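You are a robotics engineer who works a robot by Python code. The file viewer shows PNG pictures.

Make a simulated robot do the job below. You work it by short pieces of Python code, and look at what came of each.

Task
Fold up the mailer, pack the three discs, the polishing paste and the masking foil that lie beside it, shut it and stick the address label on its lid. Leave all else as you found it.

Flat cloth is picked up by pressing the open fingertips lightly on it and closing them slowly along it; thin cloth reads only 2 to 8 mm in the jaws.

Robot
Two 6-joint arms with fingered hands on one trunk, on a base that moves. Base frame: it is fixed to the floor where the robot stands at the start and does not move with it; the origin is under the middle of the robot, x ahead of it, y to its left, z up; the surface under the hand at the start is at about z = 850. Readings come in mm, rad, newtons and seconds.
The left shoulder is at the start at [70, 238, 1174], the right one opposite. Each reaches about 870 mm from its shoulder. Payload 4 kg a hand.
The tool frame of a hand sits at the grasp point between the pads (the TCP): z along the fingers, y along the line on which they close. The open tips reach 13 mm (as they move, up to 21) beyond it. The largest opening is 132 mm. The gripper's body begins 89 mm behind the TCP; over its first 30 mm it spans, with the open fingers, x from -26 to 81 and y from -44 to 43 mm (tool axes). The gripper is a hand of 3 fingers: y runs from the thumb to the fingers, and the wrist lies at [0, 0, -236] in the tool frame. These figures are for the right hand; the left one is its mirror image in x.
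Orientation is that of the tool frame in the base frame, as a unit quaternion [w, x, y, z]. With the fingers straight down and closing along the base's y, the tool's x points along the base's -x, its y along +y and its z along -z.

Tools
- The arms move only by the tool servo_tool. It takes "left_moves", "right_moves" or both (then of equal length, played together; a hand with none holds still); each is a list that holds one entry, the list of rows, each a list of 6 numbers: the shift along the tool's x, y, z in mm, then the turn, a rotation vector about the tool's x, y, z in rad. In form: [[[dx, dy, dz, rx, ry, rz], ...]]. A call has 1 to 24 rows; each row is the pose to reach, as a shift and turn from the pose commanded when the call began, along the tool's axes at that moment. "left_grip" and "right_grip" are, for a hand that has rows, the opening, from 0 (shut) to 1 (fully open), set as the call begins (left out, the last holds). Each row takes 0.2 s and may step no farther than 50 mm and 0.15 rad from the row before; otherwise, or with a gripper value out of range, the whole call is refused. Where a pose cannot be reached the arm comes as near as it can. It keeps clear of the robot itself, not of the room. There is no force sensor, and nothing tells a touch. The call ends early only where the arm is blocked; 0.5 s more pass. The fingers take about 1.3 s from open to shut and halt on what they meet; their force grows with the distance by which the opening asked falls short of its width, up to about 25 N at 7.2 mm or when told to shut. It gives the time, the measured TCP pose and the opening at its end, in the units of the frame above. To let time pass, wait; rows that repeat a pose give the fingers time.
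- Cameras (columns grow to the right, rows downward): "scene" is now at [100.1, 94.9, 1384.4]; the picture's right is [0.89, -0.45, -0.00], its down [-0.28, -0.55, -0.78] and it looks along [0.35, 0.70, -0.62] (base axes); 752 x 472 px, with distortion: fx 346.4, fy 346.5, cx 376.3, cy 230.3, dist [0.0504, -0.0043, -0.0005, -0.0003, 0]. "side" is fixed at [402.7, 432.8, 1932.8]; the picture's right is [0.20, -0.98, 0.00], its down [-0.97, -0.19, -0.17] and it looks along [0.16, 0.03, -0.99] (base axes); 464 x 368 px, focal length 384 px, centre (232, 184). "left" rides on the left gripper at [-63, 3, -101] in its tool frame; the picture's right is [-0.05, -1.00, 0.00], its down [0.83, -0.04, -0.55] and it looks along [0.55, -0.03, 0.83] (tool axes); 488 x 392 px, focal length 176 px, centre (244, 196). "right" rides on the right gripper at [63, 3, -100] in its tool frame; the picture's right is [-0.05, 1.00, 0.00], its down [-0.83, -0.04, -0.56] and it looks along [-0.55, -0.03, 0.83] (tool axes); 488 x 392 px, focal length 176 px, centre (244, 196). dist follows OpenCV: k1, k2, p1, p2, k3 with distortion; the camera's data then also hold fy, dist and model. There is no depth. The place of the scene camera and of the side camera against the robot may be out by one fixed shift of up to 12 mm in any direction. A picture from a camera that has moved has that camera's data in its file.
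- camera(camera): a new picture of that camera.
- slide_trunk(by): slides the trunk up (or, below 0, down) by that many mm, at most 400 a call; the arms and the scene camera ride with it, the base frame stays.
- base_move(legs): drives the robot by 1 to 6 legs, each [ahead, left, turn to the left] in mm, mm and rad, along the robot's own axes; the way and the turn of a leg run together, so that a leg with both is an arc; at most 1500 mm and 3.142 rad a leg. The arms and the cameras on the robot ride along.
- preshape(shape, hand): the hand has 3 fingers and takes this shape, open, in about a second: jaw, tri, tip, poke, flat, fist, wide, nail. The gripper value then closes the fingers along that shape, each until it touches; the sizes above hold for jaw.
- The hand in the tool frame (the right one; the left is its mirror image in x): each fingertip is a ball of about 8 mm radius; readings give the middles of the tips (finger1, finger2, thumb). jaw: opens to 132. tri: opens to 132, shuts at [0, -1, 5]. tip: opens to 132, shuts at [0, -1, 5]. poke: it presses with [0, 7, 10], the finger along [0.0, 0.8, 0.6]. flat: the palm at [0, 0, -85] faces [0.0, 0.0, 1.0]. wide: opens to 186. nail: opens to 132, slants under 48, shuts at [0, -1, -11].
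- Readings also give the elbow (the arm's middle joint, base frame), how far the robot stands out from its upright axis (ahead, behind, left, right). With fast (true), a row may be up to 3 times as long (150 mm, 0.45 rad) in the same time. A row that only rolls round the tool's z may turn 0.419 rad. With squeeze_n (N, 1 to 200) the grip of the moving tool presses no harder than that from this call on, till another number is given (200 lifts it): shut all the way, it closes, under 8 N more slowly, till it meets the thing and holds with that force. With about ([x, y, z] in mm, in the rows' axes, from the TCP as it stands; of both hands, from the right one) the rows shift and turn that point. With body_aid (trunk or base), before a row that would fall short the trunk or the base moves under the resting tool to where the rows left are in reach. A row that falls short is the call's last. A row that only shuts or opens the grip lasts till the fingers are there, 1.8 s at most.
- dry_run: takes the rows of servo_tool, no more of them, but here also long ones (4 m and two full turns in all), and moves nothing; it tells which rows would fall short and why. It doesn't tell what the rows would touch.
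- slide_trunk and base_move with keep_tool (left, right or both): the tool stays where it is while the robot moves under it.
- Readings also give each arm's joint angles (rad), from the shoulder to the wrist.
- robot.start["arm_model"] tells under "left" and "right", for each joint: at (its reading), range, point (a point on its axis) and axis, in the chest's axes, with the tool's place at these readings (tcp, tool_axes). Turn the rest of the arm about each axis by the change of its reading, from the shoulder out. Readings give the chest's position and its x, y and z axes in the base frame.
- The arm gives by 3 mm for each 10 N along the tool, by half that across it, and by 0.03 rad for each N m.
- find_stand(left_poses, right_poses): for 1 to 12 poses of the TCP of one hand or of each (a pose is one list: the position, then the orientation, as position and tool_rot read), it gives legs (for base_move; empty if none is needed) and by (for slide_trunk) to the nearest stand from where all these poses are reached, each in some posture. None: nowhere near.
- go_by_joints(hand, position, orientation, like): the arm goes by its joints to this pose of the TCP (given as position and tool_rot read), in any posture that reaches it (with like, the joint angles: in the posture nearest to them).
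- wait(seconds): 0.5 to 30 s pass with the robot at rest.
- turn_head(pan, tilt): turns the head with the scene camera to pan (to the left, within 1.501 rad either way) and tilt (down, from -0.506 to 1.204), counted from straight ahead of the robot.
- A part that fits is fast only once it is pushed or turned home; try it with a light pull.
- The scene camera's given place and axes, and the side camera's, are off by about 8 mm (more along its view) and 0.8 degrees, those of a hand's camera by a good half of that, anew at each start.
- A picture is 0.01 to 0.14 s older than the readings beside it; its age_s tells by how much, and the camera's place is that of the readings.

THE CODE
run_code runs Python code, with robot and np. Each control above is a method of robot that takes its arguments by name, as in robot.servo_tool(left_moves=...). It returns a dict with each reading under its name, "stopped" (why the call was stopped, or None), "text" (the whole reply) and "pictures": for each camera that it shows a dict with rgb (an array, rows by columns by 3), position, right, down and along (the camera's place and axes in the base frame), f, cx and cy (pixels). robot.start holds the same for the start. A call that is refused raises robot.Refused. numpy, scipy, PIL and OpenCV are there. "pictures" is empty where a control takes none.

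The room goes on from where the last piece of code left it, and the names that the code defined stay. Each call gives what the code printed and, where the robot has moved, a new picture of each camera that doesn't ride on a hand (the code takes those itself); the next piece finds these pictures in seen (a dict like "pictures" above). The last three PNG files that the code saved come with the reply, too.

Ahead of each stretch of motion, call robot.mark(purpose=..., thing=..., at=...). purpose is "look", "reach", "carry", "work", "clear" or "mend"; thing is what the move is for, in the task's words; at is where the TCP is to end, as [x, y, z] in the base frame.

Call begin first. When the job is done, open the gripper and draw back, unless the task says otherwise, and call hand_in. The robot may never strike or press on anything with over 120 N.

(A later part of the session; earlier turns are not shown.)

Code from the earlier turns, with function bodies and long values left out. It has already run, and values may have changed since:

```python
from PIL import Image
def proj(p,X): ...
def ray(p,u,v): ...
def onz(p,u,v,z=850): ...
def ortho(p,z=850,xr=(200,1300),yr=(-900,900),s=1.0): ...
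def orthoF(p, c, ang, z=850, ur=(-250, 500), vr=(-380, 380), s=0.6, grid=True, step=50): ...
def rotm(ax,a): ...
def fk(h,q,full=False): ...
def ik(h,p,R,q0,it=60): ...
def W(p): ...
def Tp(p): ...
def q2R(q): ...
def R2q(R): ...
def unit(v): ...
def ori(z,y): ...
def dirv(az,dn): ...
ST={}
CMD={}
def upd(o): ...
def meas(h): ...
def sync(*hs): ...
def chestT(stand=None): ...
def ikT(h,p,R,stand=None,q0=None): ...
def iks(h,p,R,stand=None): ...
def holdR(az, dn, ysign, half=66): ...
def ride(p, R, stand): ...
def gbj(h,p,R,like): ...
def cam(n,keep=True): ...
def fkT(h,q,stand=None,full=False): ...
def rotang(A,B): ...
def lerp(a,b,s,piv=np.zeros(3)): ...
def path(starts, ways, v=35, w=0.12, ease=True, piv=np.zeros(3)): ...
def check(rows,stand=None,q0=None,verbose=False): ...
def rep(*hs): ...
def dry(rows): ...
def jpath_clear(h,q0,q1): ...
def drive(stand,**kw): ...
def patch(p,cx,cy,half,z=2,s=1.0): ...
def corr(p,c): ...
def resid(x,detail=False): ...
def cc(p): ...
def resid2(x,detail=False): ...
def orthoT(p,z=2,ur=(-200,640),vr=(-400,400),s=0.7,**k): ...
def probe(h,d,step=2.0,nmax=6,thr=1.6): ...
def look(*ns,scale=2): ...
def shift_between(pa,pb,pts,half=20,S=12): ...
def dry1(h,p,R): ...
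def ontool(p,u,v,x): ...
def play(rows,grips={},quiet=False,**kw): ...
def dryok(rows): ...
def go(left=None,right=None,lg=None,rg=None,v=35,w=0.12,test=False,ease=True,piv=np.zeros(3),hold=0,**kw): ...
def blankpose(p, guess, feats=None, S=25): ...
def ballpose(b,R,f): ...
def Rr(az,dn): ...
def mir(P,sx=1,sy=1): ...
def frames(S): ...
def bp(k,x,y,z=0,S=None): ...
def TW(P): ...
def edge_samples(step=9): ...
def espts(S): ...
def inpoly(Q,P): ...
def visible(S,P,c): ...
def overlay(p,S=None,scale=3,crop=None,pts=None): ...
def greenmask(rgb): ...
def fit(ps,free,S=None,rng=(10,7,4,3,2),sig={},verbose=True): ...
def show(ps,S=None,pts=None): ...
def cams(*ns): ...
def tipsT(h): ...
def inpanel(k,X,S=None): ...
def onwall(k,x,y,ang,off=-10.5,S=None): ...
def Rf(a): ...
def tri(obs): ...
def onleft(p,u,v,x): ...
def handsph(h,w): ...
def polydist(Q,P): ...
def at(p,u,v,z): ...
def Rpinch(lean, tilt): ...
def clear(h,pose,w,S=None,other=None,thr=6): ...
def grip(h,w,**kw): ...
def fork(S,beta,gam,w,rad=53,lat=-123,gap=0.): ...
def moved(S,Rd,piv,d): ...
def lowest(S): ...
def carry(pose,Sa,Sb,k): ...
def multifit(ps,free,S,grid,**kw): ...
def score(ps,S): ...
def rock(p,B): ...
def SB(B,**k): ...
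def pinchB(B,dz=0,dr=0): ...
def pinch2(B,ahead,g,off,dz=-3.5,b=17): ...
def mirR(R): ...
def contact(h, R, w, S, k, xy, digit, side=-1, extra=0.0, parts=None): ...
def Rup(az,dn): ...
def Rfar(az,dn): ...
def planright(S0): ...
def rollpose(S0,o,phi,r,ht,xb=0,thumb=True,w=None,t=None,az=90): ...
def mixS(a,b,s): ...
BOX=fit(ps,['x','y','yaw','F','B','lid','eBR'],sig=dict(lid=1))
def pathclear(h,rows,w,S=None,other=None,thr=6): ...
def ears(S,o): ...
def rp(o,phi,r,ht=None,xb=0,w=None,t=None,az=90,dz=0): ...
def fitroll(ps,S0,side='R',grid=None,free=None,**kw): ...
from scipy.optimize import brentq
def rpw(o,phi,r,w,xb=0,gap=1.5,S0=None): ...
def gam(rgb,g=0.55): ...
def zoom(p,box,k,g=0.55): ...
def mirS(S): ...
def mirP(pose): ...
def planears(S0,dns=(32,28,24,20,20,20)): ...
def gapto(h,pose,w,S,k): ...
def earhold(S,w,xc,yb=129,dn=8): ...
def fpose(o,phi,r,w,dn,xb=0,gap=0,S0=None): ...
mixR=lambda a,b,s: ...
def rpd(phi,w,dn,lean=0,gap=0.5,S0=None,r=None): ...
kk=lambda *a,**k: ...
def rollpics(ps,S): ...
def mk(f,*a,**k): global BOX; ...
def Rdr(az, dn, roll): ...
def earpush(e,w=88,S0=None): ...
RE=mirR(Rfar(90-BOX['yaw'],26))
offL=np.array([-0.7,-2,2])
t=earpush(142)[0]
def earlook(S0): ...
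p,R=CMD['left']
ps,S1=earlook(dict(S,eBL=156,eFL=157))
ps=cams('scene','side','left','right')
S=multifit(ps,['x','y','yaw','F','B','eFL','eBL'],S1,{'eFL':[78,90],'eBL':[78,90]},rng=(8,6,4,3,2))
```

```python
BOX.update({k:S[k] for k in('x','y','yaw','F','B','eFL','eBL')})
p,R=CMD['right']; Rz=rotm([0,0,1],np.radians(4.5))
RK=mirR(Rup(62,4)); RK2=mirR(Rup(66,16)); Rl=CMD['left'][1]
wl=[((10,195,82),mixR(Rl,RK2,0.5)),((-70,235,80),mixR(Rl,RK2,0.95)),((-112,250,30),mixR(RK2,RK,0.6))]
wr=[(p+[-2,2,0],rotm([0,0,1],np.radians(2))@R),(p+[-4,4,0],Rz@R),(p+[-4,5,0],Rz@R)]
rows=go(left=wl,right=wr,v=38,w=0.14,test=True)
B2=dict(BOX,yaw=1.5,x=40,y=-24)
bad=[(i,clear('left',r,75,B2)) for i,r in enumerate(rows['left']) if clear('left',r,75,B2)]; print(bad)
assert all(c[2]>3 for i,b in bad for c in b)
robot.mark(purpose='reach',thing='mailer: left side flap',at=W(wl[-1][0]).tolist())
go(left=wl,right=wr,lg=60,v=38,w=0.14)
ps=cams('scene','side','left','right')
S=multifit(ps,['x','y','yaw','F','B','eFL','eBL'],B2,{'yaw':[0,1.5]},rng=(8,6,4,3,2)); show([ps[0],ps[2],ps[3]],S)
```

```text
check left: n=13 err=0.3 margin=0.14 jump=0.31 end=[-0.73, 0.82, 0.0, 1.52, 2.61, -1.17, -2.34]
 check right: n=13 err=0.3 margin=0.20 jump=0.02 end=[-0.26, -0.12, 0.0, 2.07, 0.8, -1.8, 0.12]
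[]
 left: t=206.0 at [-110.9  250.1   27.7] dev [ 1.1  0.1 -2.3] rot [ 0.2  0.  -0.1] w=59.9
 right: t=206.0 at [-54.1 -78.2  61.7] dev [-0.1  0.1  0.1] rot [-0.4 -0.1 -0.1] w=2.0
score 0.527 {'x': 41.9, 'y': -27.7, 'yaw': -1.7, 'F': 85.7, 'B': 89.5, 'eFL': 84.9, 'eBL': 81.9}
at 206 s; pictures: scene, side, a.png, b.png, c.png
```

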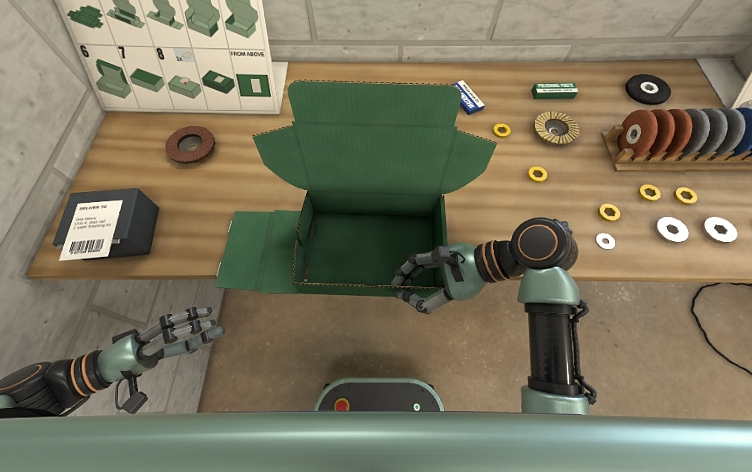

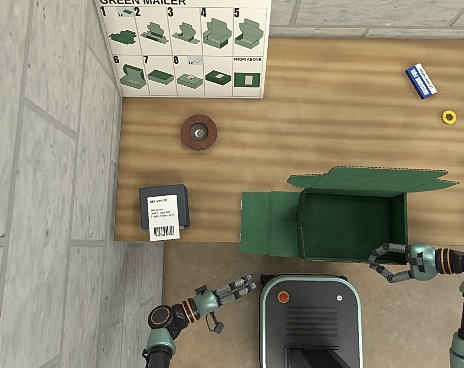

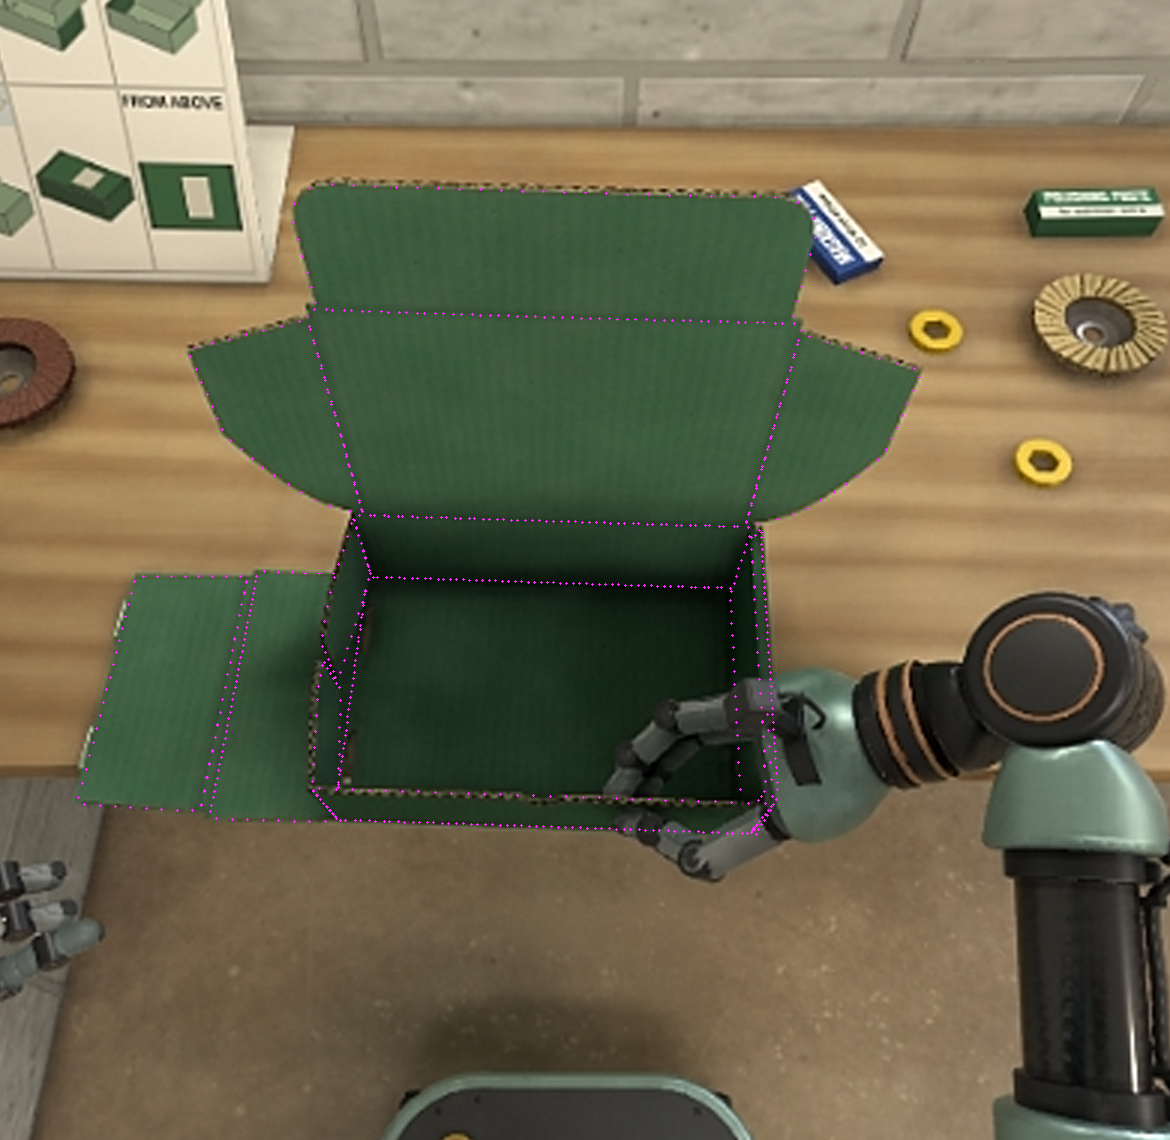

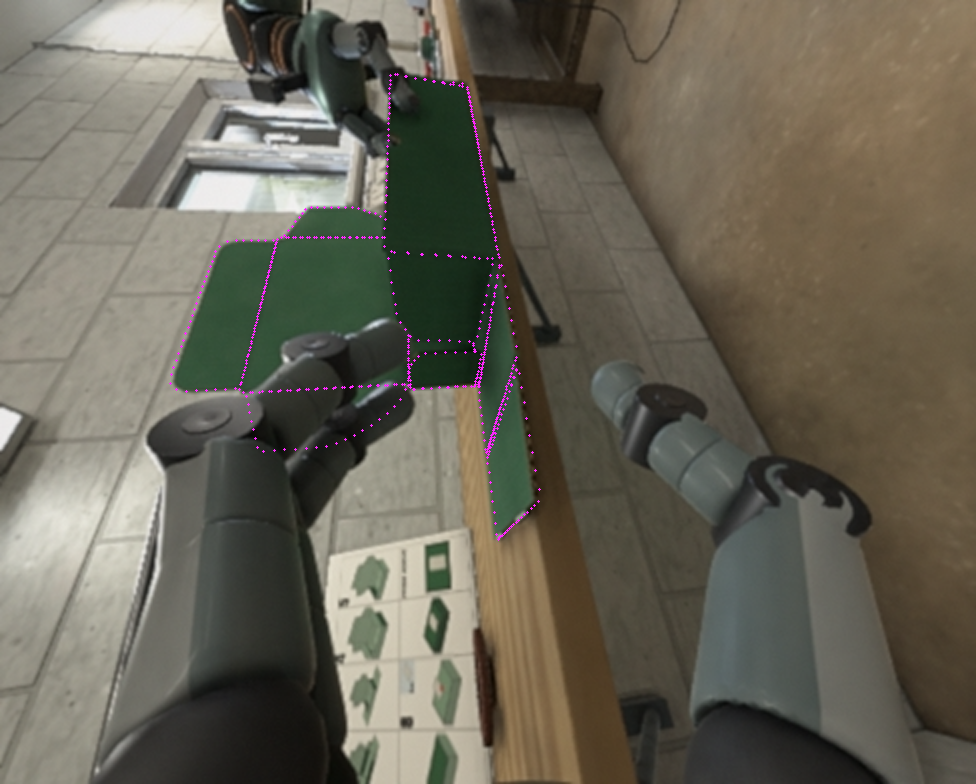

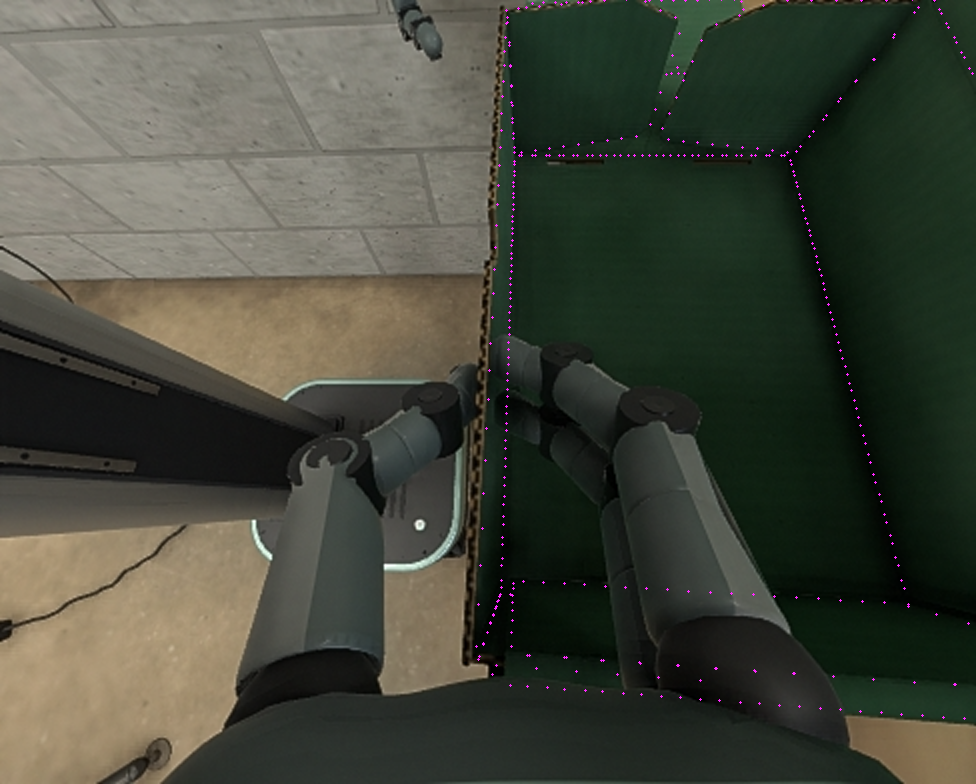

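```python
BOX.update({k:S[k] for k in('x','y','yaw','F','B','eFL','eBL')})
keysL=[mk(rp,0,0,40,None,-80,60,0,63,-16),mk(rp,25,4,42,None,-79,60,0,65,-3),mk(rp,50,7,46,None,-68,60,10,74,-1),mk(rp,74,10,54,None,-35,60,20,86)]
oth=(meas('right'),3)
K0=keysL[0][0]
w1=[(K0[0]+[-45,12,14],K0[1]),K0]
rows=go(left=w1,v=34,w=0.14,test=True); pathclear('left',rows['left'],60,BOX,oth)
for i in range(3):
    for s in (0.25,0.5,0.75,1):
        pose=lerp(keysL[i][0],keysL[i+1][0],s); print(i,s,clear('left',pose,60,mixS(keysL[i][2],keysL[i+1][2],s),oth))
```

```text
check left: n=5 err=0.3 margin=0.34 jump=0.33 end=[-0.02, 0.45, 0.0, 0.59, 2.19, -1.66, -2.44]
4 [-32. 236. -62.] [('iL', 'f21', 1.5), ('table', 'f2tip', 5.2)]
0 0.25 [('iL', 'f21', 2.5), ('table', 'f2tip', 5.0)]
0 0.5 [('iL', 'f21', 3.8)]
0 0.75 [('iL', 'f1tip', 4.2)]
0 1 [('iL', 'f1tip', 1.4)]
1 0.25 [('iL', 'f1tip', -0.9)]
1 0.5 [('iL', 'f1tip', -2.4)]
1 0.75 [('iL', 'f1tip', -2.9)]
1 1 [('iL', 'f1tip', -2.2)]
2 0.25 [('iL', 'f1tip', -3.1)]
2 0.5 [('iL', 'f1tip', -3.4)]
2 0.75 [('iL', 'f1tip', -2.8)]
2 1 [('iL', 'f1tip', -0.8)]
at 206 s; pictures: scene, side
```

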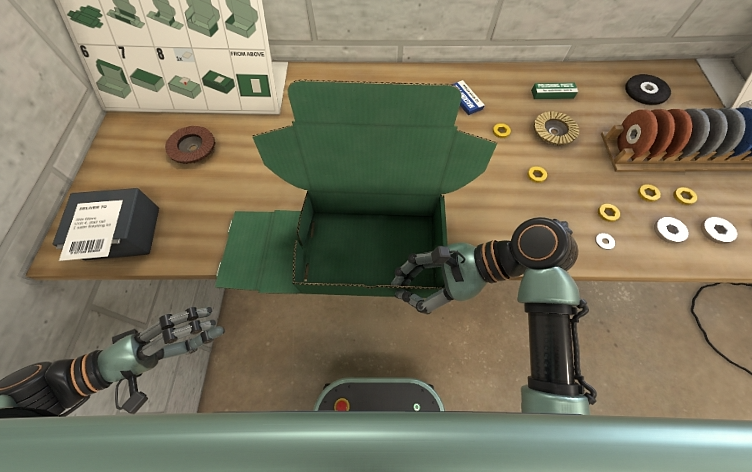

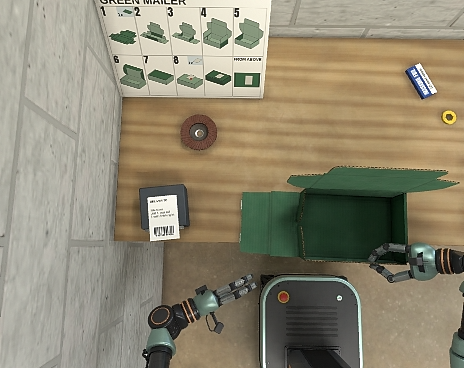

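```python
w1=[(K0[0]+[-45,12,2],K0[1]),(K0[0]+[-2,0,-1],K0[1])]
go(left=w1,v=30,w=0.14)
robot.mark(purpose='work',thing='mailer: left side wall',at=W(keysL[-1][0][0]).tolist())
go(left=[(k[0][0]+[-2,0,1],k[0][1]) for k in keysL[1:]],v=22); rep('right')
ps=cams('scene','side','left','right')
S=multifit(ps,['x','y','yaw','F','B','eFL','eBL','oL','iL'],dict(keysL[-1][2],eFL=88,eBL=88),{'oL':[55,66,76],'iL':[5,25]},rng=(8,6,4,3,2)); show([ps[0],ps[2],ps[3]],S)
```

```text
left: t=207.7 at [-32.4 236.2 -63.4] dev [ 1.9  0.1 -0.4] rot [ 0.1 -0.2 -0.2] w=59.9
 left: t=210.4 at [ 10.7 162.8 101.4] dev [ 1.4  1.4 -1. ] rot [0.1 0.1 0. ] w=61.0
 right: t=210.4 at [-53.7 -78.4  62.8] dev [ 0.2 -0.2  1.2] rot [-0.4  0.1 -0.2] w=2.2
score 0.519 {'x': 43.8, 'y': -34.1, 'yaw': -5.2, 'F': 86.4, 'B': 88.6, 'eFL': 83.2, 'eBL': 88.1, 'oL': 80.2, 'iL': -7.7}
at 210 s; pictures: scene, side, a.png, b.png, c.png
```

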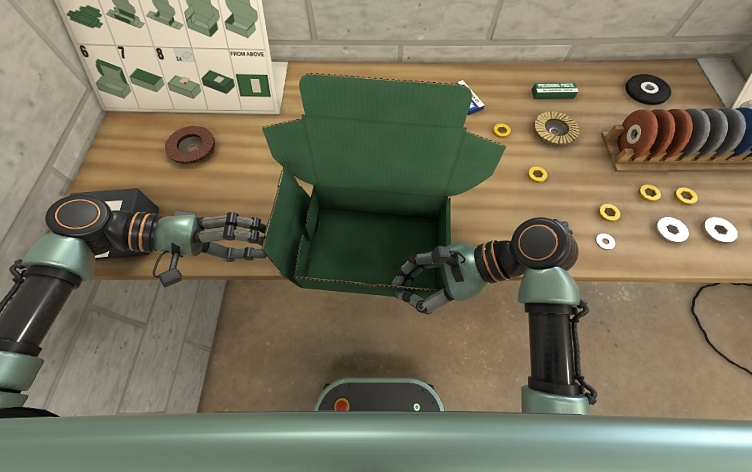

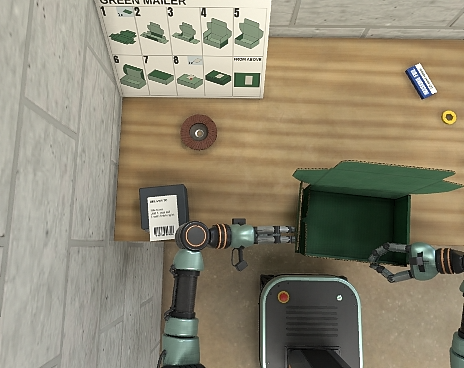

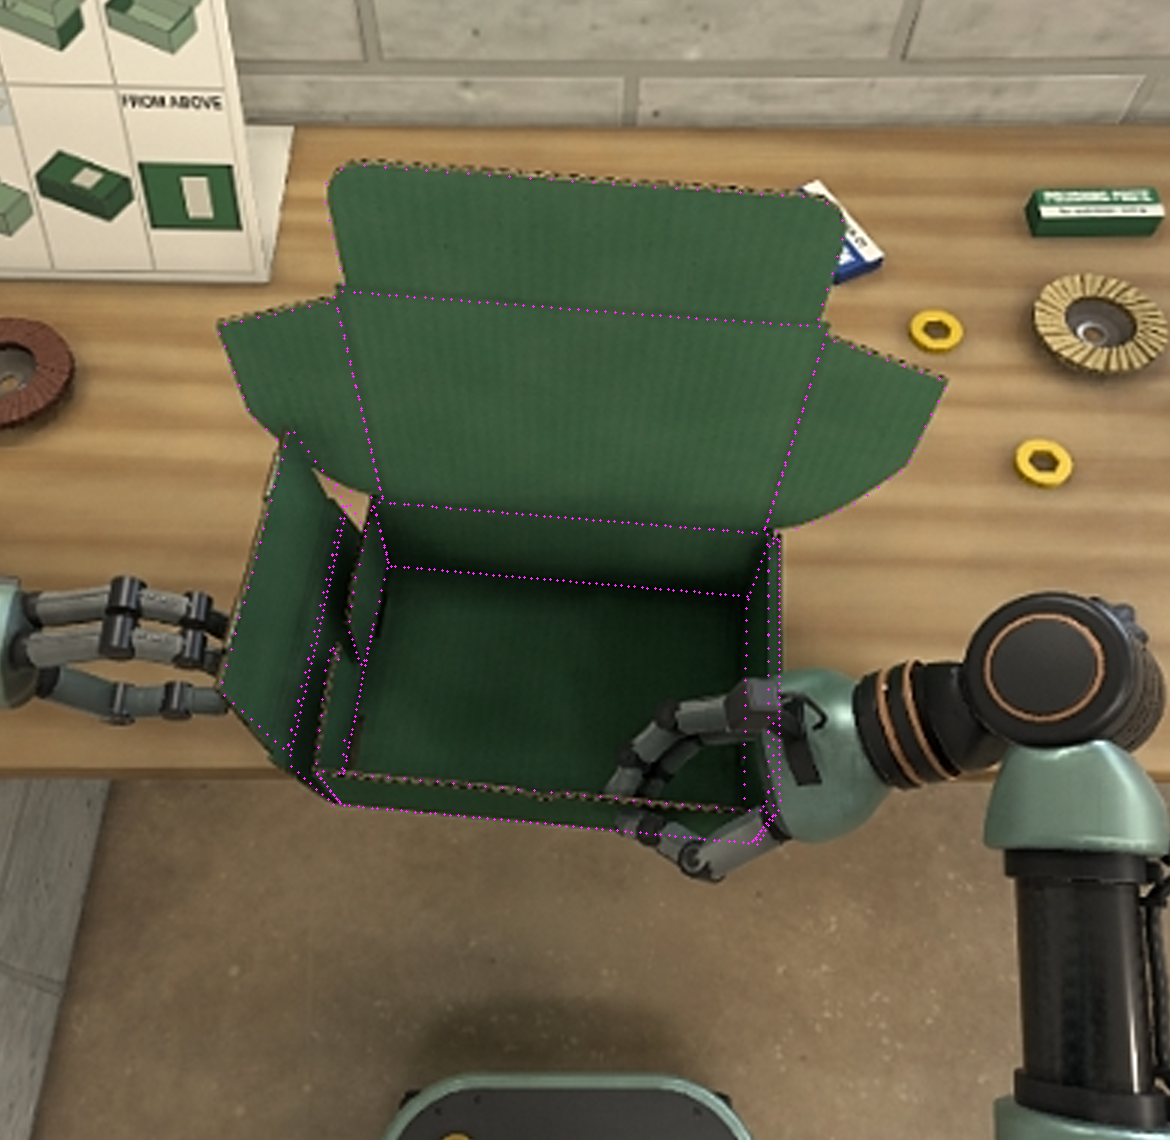

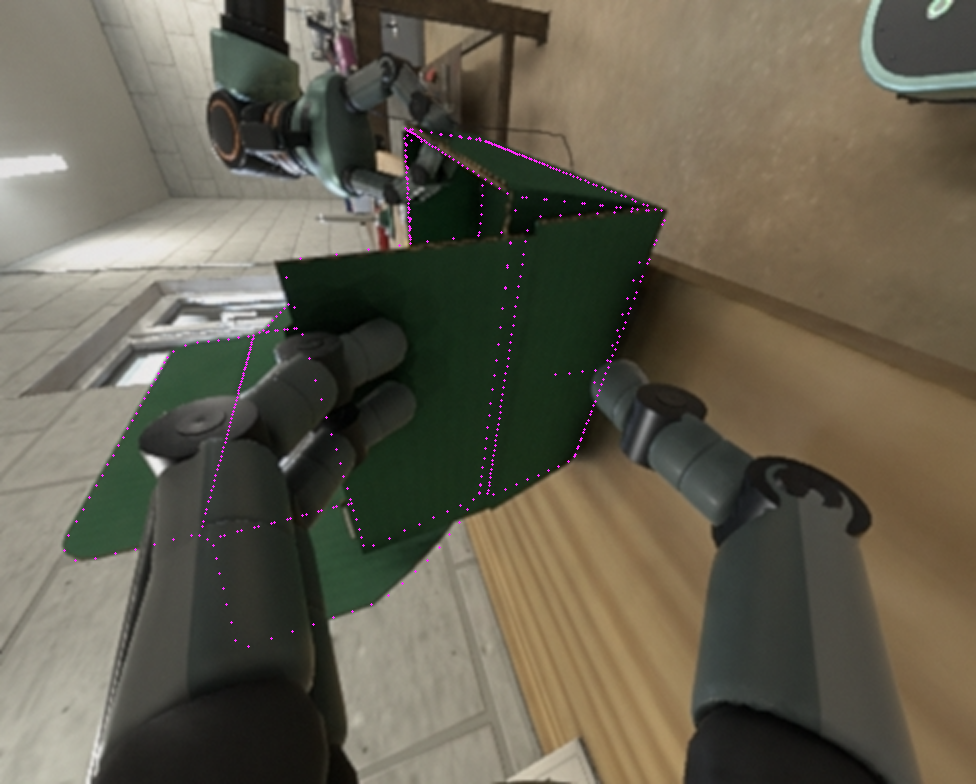

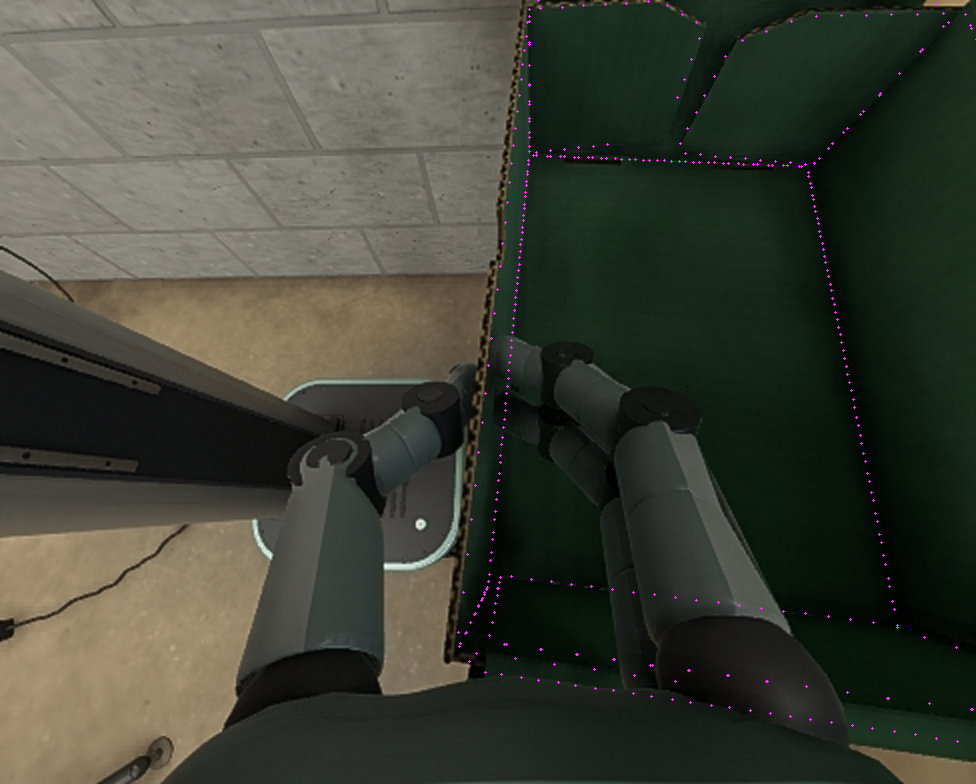

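```python
S=fit(ps,['x','y','yaw','oL'],dict(S,sL=3,iL=4,oL=72,eFL=88),rng=(4,3,2)); BOX.update(S)
print([inpanel('iL',t,BOX).round(1) for t in tipsT('left')])
p,R=CMD['right']; pl,Rl=CMD['left']
B3=dict(BOX,x=BOX['x']+58,y=BOX['y']+10,yaw=-2.2)
B0=BOX; BOX=B3
kL=mk(rp,84,10,58,None,-42,60,20,88); BOX=B0
print(pl.round(1),kL[0][0].round(1))
robot.mark(purpose='carry',thing='mailer (onto the table)',at=W(p+[61,4,0]).tolist())
go(left=[(kL[0][0]+[-1.5,-1,1],kL[0][1])],right=[(p+[61,4,0],rotm([0,0,1],np.radians(-2))@R)],v=16)
ps=cams('scene','side','left','right')
S=multifit(ps,['x','y','yaw','F','B','oL','iL'],dict(B3,oL=84,sL=5,iL=5,eFL=89,eBL=89),{'yaw':[-2,-5]},rng=(8,6,4,3,2)); show([ps[0],ps[2],ps[3]],S)
```

```text
{'x': 43.9, 'y': -34.3, 'yaw': -5.3, 'oL': 75.6} med 0.43
[array([-60.7, 271.6, -13. ]), array([-36.4, 271.5, -16.6]), array([-52.7, 203.9, -51.2])]
[  9.3 161.4 102.4] [ 65.6 141.2 109.9]
 left: t=211.9 at [ 65.8 141.4 108.8] dev [ 1.7  1.1 -2.1] rot [-0.   0.2 -0.1] w=60.0
 right: t=211.9 at [  7.2 -73.6  63.6] dev [0.1 0.7 2. ] rot [-0.3 -0.   0.2] w=2.2
score 0.522 {'x': 104.5, 'y': -27.9, 'yaw': -4.1, 'F': 85.4, 'B': 88.8, 'oL': 85.2, 'iL': 3.2}
at 212 s; pictures: scene, side, a.png, b.png, c.png
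```

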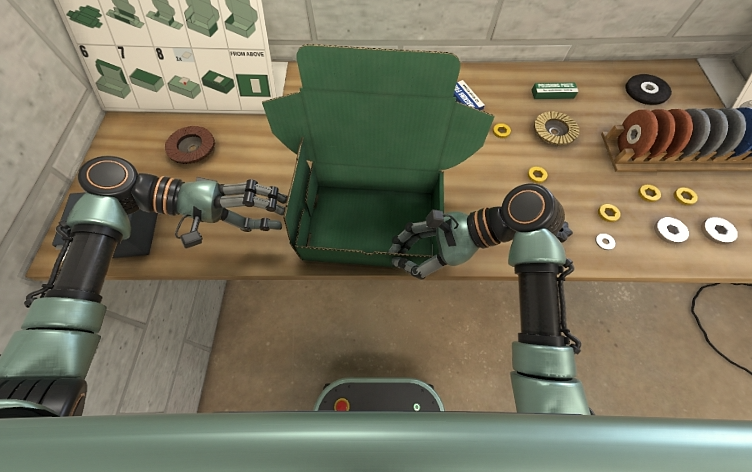

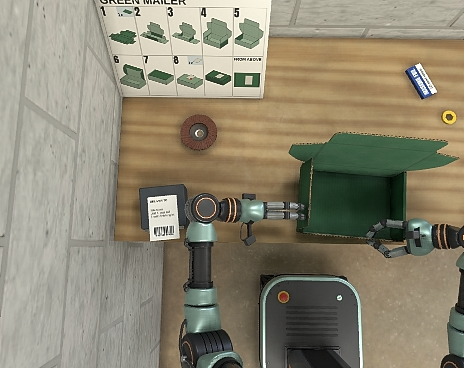

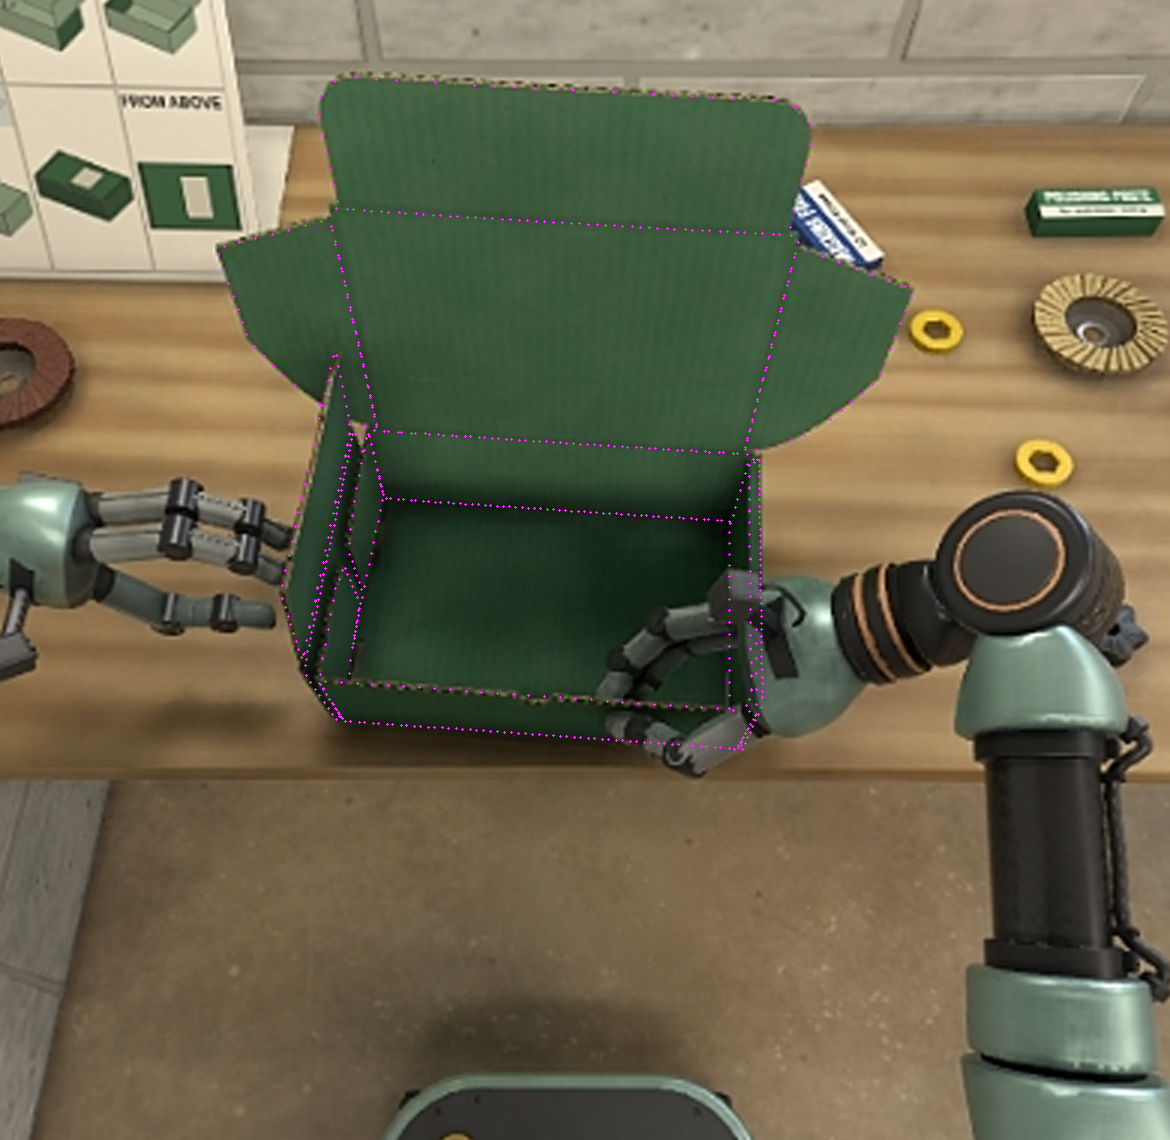

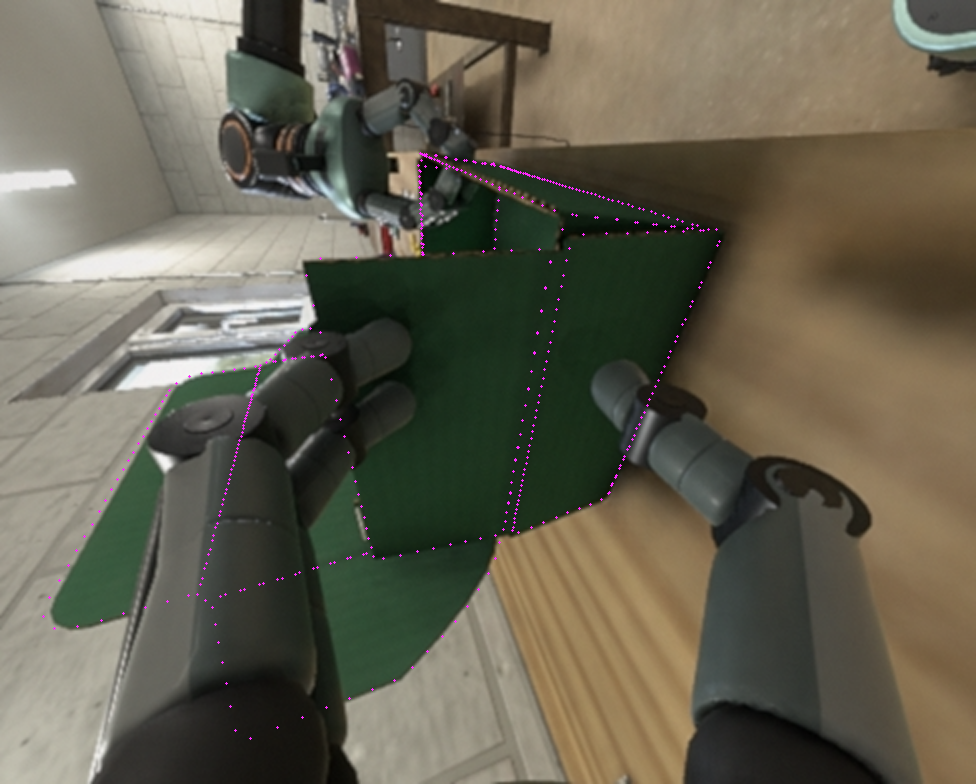

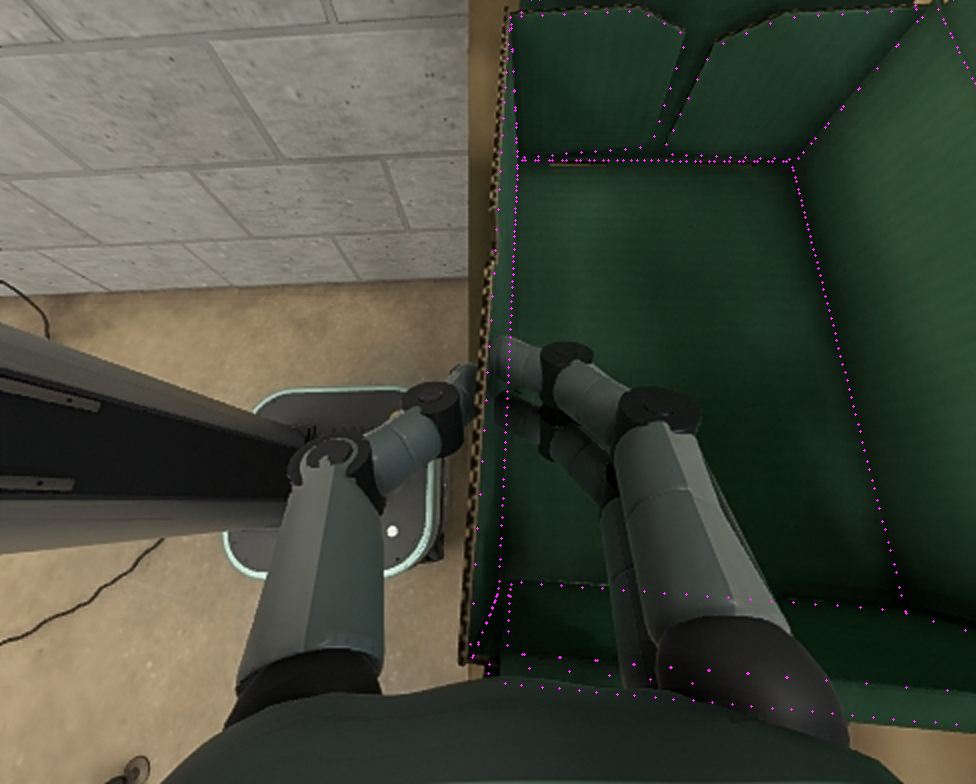

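```python
BOX.update(S); BOX.update(F=86,eFL=90,eBL=90)
def rpd(phi,w,dn,lean=0,gap=0.5,S0=None,r=None,xb=0):
    S=dict(S0 or BOX,oR=90,sR=phi/2,iR=phi/2); R=Rup(90+S['yaw'],dn); R=R@rotm([0,1,0],np.radians(lean))
    half=w/2+8.4; th=R@np.array([0,-half,4.]); fi=R@np.array([0,half,4.5])
    def pose(ht): return bp('oR',xb,-133-ht,-9.5-gap,S)-th
    g=lambda ht: inpanel('iR',pose(ht)+fi,S)
    ht=brentq(lambda h:g(h)[2]+9.5,-20,110) if r is None else brentq(lambda h:g(h)[1]+217.5+r,-20,110)
    return (pose(ht),R),w,S,ht,-g(ht)[1]-217.5
XB=-36
keys=[mk(rpw,88,16,63,70,-45,8),mk(rpw,89,35,62,70,-42,3),mk(rpw,90,52,60,70,-39),mk(rpw,90,72,56,70,XB)]
later=[mk(rpd,90,70,53,-2,xb=XB),mk(rpd,106,70,55,-4,xb=XB),mk(rpd,130,54,62,-5,xb=XB),mk(rpd,150,42,68,-6,xb=XB),mk(rpd,161,31,76,-6,r=64,xb=XB),mk(rpd,178,10,71,-6,r=62,xb=XB)]
q=np.array(ST['left_joint angles']); oth=(meas('right'),3)
for k in keys+later:
    (p,R),w,S_=k[:3]; q,e=ikT('left',p,R,None,q); print(S_['iL']*2,p.round(0),np.round(k[3:],0),q.round(2),round(e,1),[c for c in clear('left',(p,R),w,S_,oth) if c[0][0]!='e'])
offL=np.array([-1.5,-1,1])
p,R=CMD['right']
robot.mark(purpose='work',thing='mailer: left inner panel',at=W(keys[-1][0][0]).tolist())
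go(left=[(k[0][0]+offL,k[0][1]) for k in keys],right=[(p+[0,0,-4],R)]*4,lg=70,v=14,w=0.09)
ps=cams('scene','side','left','right')
S=multifit(ps,['x','y','yaw','F','B','oL','sL','iL'],keys[-1][2],{'oL':[86,92],'iL':[25,38]},sig={'sL':8},rng=(8,6,4,3,2))
def rollpicsL(ps,S):
    Image.fromarray(np.hstack([zoom(ps[0],(250,140,370,290),5),overlay(ps[0],S,5,(250,140,370,290))])).save('a.png')
    Image.fromarray(np.hstack([zoom(ps[3],(230,0,470,130),3,0.5),overlay(ps[3],S,3,(230,0,470,130))])).save('b.png')
    Image.fromarray(np.hstack([zoom(ps[2],(0,0,488,392),2,0.6),overlay(ps[2],S,2)])).save('c.png')
rollpicsL(ps,S)
```

```text
16.0 [ 70. 120. 109.] [65.] [ 0.15  0.41  0.    1.43  1.7  -1.7  -1.59] 0.0 [('iL', 'f1tip', -0.0)]
35.0 [ 72. 105. 107.] [64.] [ 0.15  0.37  0.    1.6   1.47 -1.71 -1.44] 0.2 [('oL', 'thtip', 2.7), ('iL', 'f1tip', 0.0)]
52.0 [74. 94. 99.] [61.] [ 0.17  0.29  0.    1.71  1.21 -1.78 -1.35] 0.2 [('oL', 'thtip', 1.2), ('iL', 'f1tip', 0.0)]
72.0 [77. 89. 86.] [52.] [ 0.18  0.19  0.    1.76  0.97 -1.86 -1.34] 0.1 [('oL', 'thtip', 1.1), ('iL', 'f1tip', 0.0)]
90.0 [76. 85. 71.] [40. 55.] [ 0.15  0.14  0.    1.8   0.82 -1.86 -1.37] 0.0 [('oL', 'thtip', 0.1), ('iL', 'f1tip', -0.4)]
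106.0 [76. 84. 56.] [26. 56.] [ 0.11  0.11  0.    1.81  0.75 -1.81 -1.4 ] 0.0 [('oL', 'thtip', 0.1), ('iL', 'f1tip', -0.7)]
130.0 [76. 88. 43.] [21. 53.] [ 0.1   0.04  0.    1.84  0.55 -1.83 -1.45] 0.0 [('oL', 'thtip', 0.1), ('iL', 'f1tip', -0.6)]
150.0 [77. 92. 27.] [11. 60.] [ 0.08 -0.03  0.    1.85  0.37 -1.82 -1.51] 0.0 [('base', 'thtip', 4.5), ('oL', 'thtip', 0.1), ('iL', 'f1tip', -0.4), ('table', 'thtip', 3.1)]
161.0 [77. 95. 22.] [11. 64.] [ 0.07 -0.14  0.    1.86  0.11 -1.84 -1.59] 0.0 [('base', 'thtip', 4.5), ('oL', 'thtip', 0.1), ('iL', 'f1tip', -0.1), ('table', 'thtip', 3.2)]
178.0 [ 78. 106.  18.] [ 8. 62.] [ 0.07 -0.02  0.    1.83  0.33 -1.81 -1.53] 0.0 [('base', 'thtip', 2.8), ('oL', 'thtip', -0.0), ('sL', 'f12', 1.6), ('iL', 'f2tip', -3.4), ('table', 'thtip', 0.7)]
 left: t=214.2 at [75.1 89.8 86. ] dev [-0.2  2.2 -1. ] rot [-0.2  0.1 -0.3] w=70.5
 right: t=214.2 at [  7.2 -74.   61.9] dev [0.1 0.3 4.3] rot [ 0.1 -0.2 -0.1] w=2.3
score 0.518 {'x': 104.7, 'y': -28.3, 'yaw': -4.4, 'F': 86.7, 'B': 88.9, 'oL': 89.5, 'sL': 29.9, 'iL': 38.3}
at 214 s; pictures: scene, side, a.png, b.png, c.png
```

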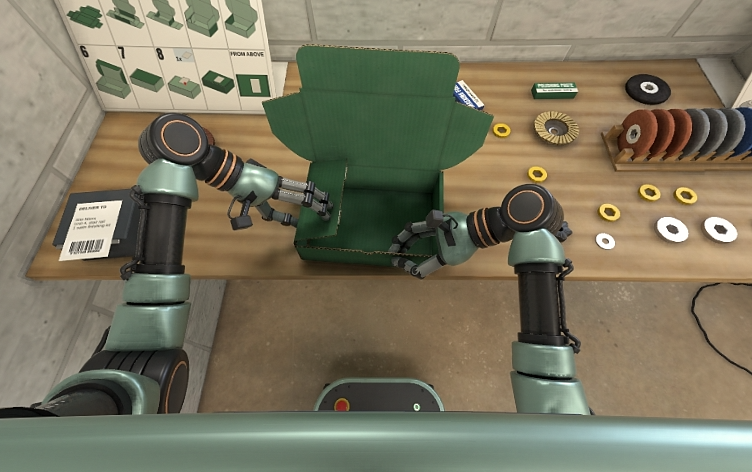

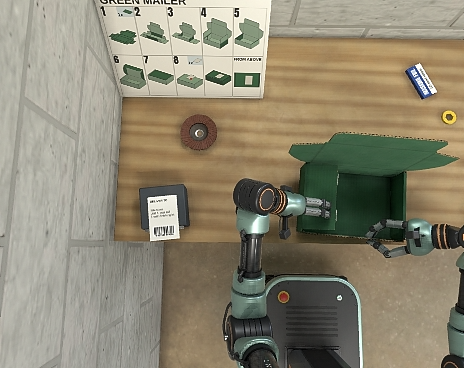

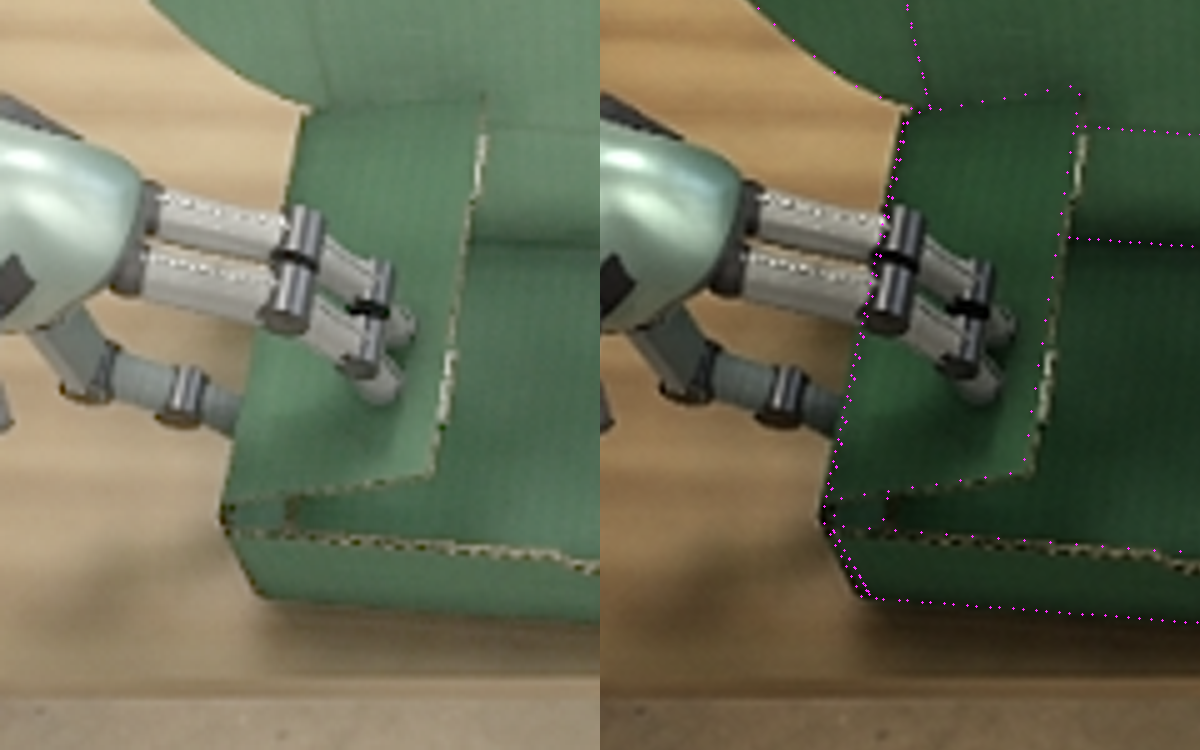

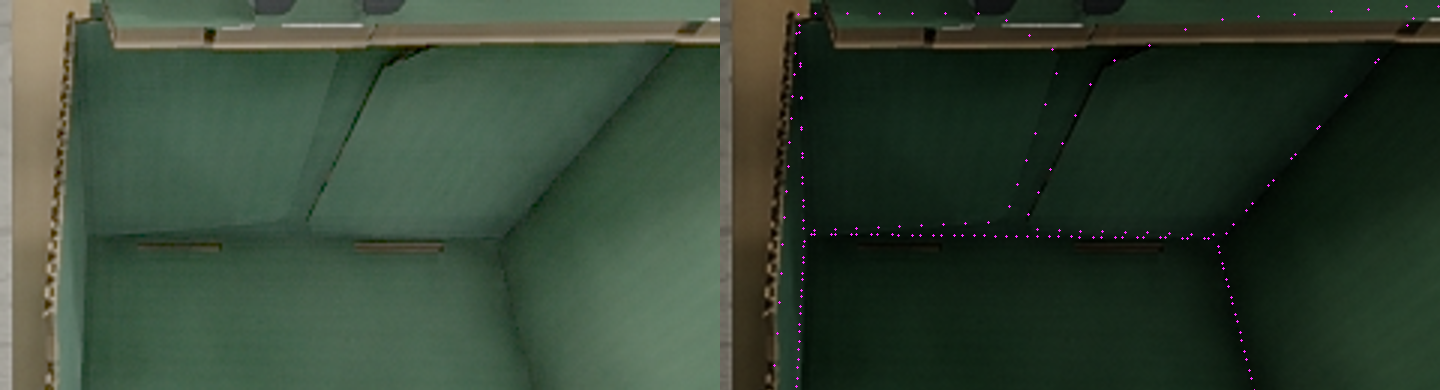

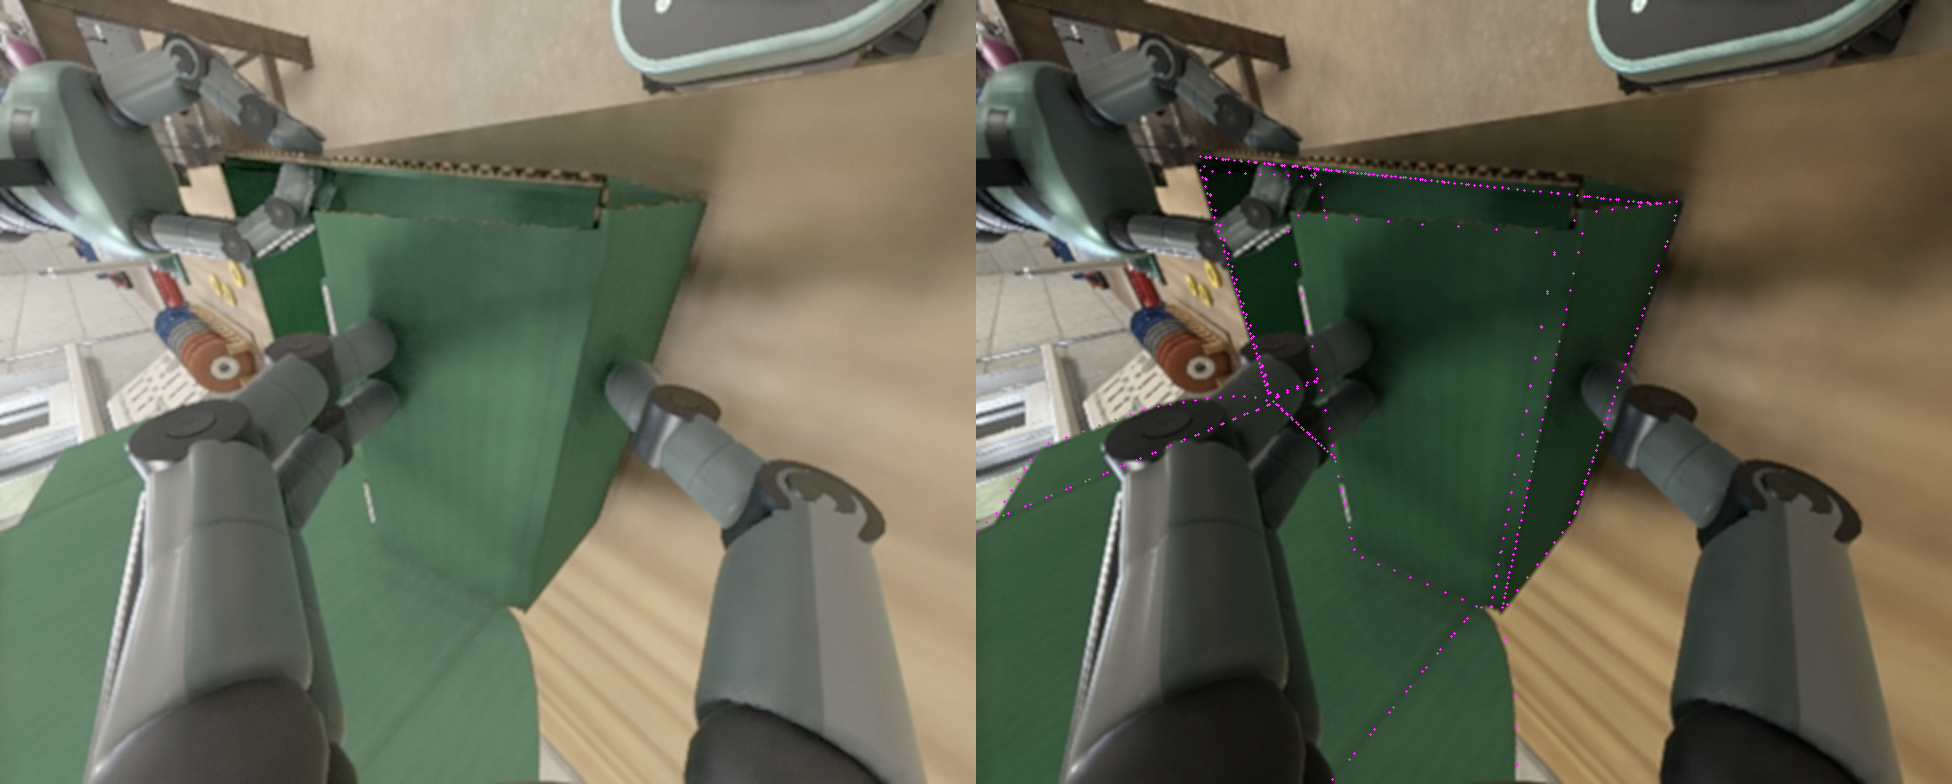

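```python
BOX.update({k:S[k] for k in('x','y','yaw','F','B')})
offL=np.array([0,-1.3,0.8])
kl=lambda *a,**k:(lambda x:(x[0][0]+offL,x[0][1]))(mk(rpd,*a,xb=XB,**k))
go(left=[kl(90,70,53,-2),kl(106,70,55,-4)],v=12,w=0.09)
lo=kl(160,32,76,-6,r=63)
go(left=[kl(118,62,59,-4),kl(132,53,63,-5),kl(148,42,69,-6),lo],lg=31,v=7,w=0.08,ease=False,squeeze_n=14); rep('right')
ps=cams('scene','side','left','right')
S=multifit(ps,['x','y','yaw','F','B','oL'],dict(BOX,oL=90,sL=80,iL=80),{'oL':[88]},rng=(6,4,3,2)); rollpicsL(ps,S); print([inpanel('base',t,S).round(1) for t in tipsT('left')])
```

```text
left: t=215.6 at [75.9 83.8 56.2] dev [-1.1  1.3 -0.7] rot [ 0.  -0.  -0.1] w=70.0
 left: t=217.3 at [78.  93.8 25. ] dev [0.4 0.7 0.7] rot [ 0.1 -0.1 -0.4] w=41.4
 right: t=217.3 at [  9.4 -73.6  61.8] dev [2.4 0.7 4.2] rot [ 0.2 -0.1 -0.1] w=2.0
score 0.466 {'x': 105.1, 'y': -27.8, 'yaw': -4.7, 'F': 87.6, 'B': 89.0, 'oL': 89.7}
[array([-48.5,  90.6,  25.4]), array([-24.8,  90.5,  26.4]), array([-36.7, 143.8,  13.6])]
at 217 s; pictures: scene, side, a.png, b.png, c.png
```

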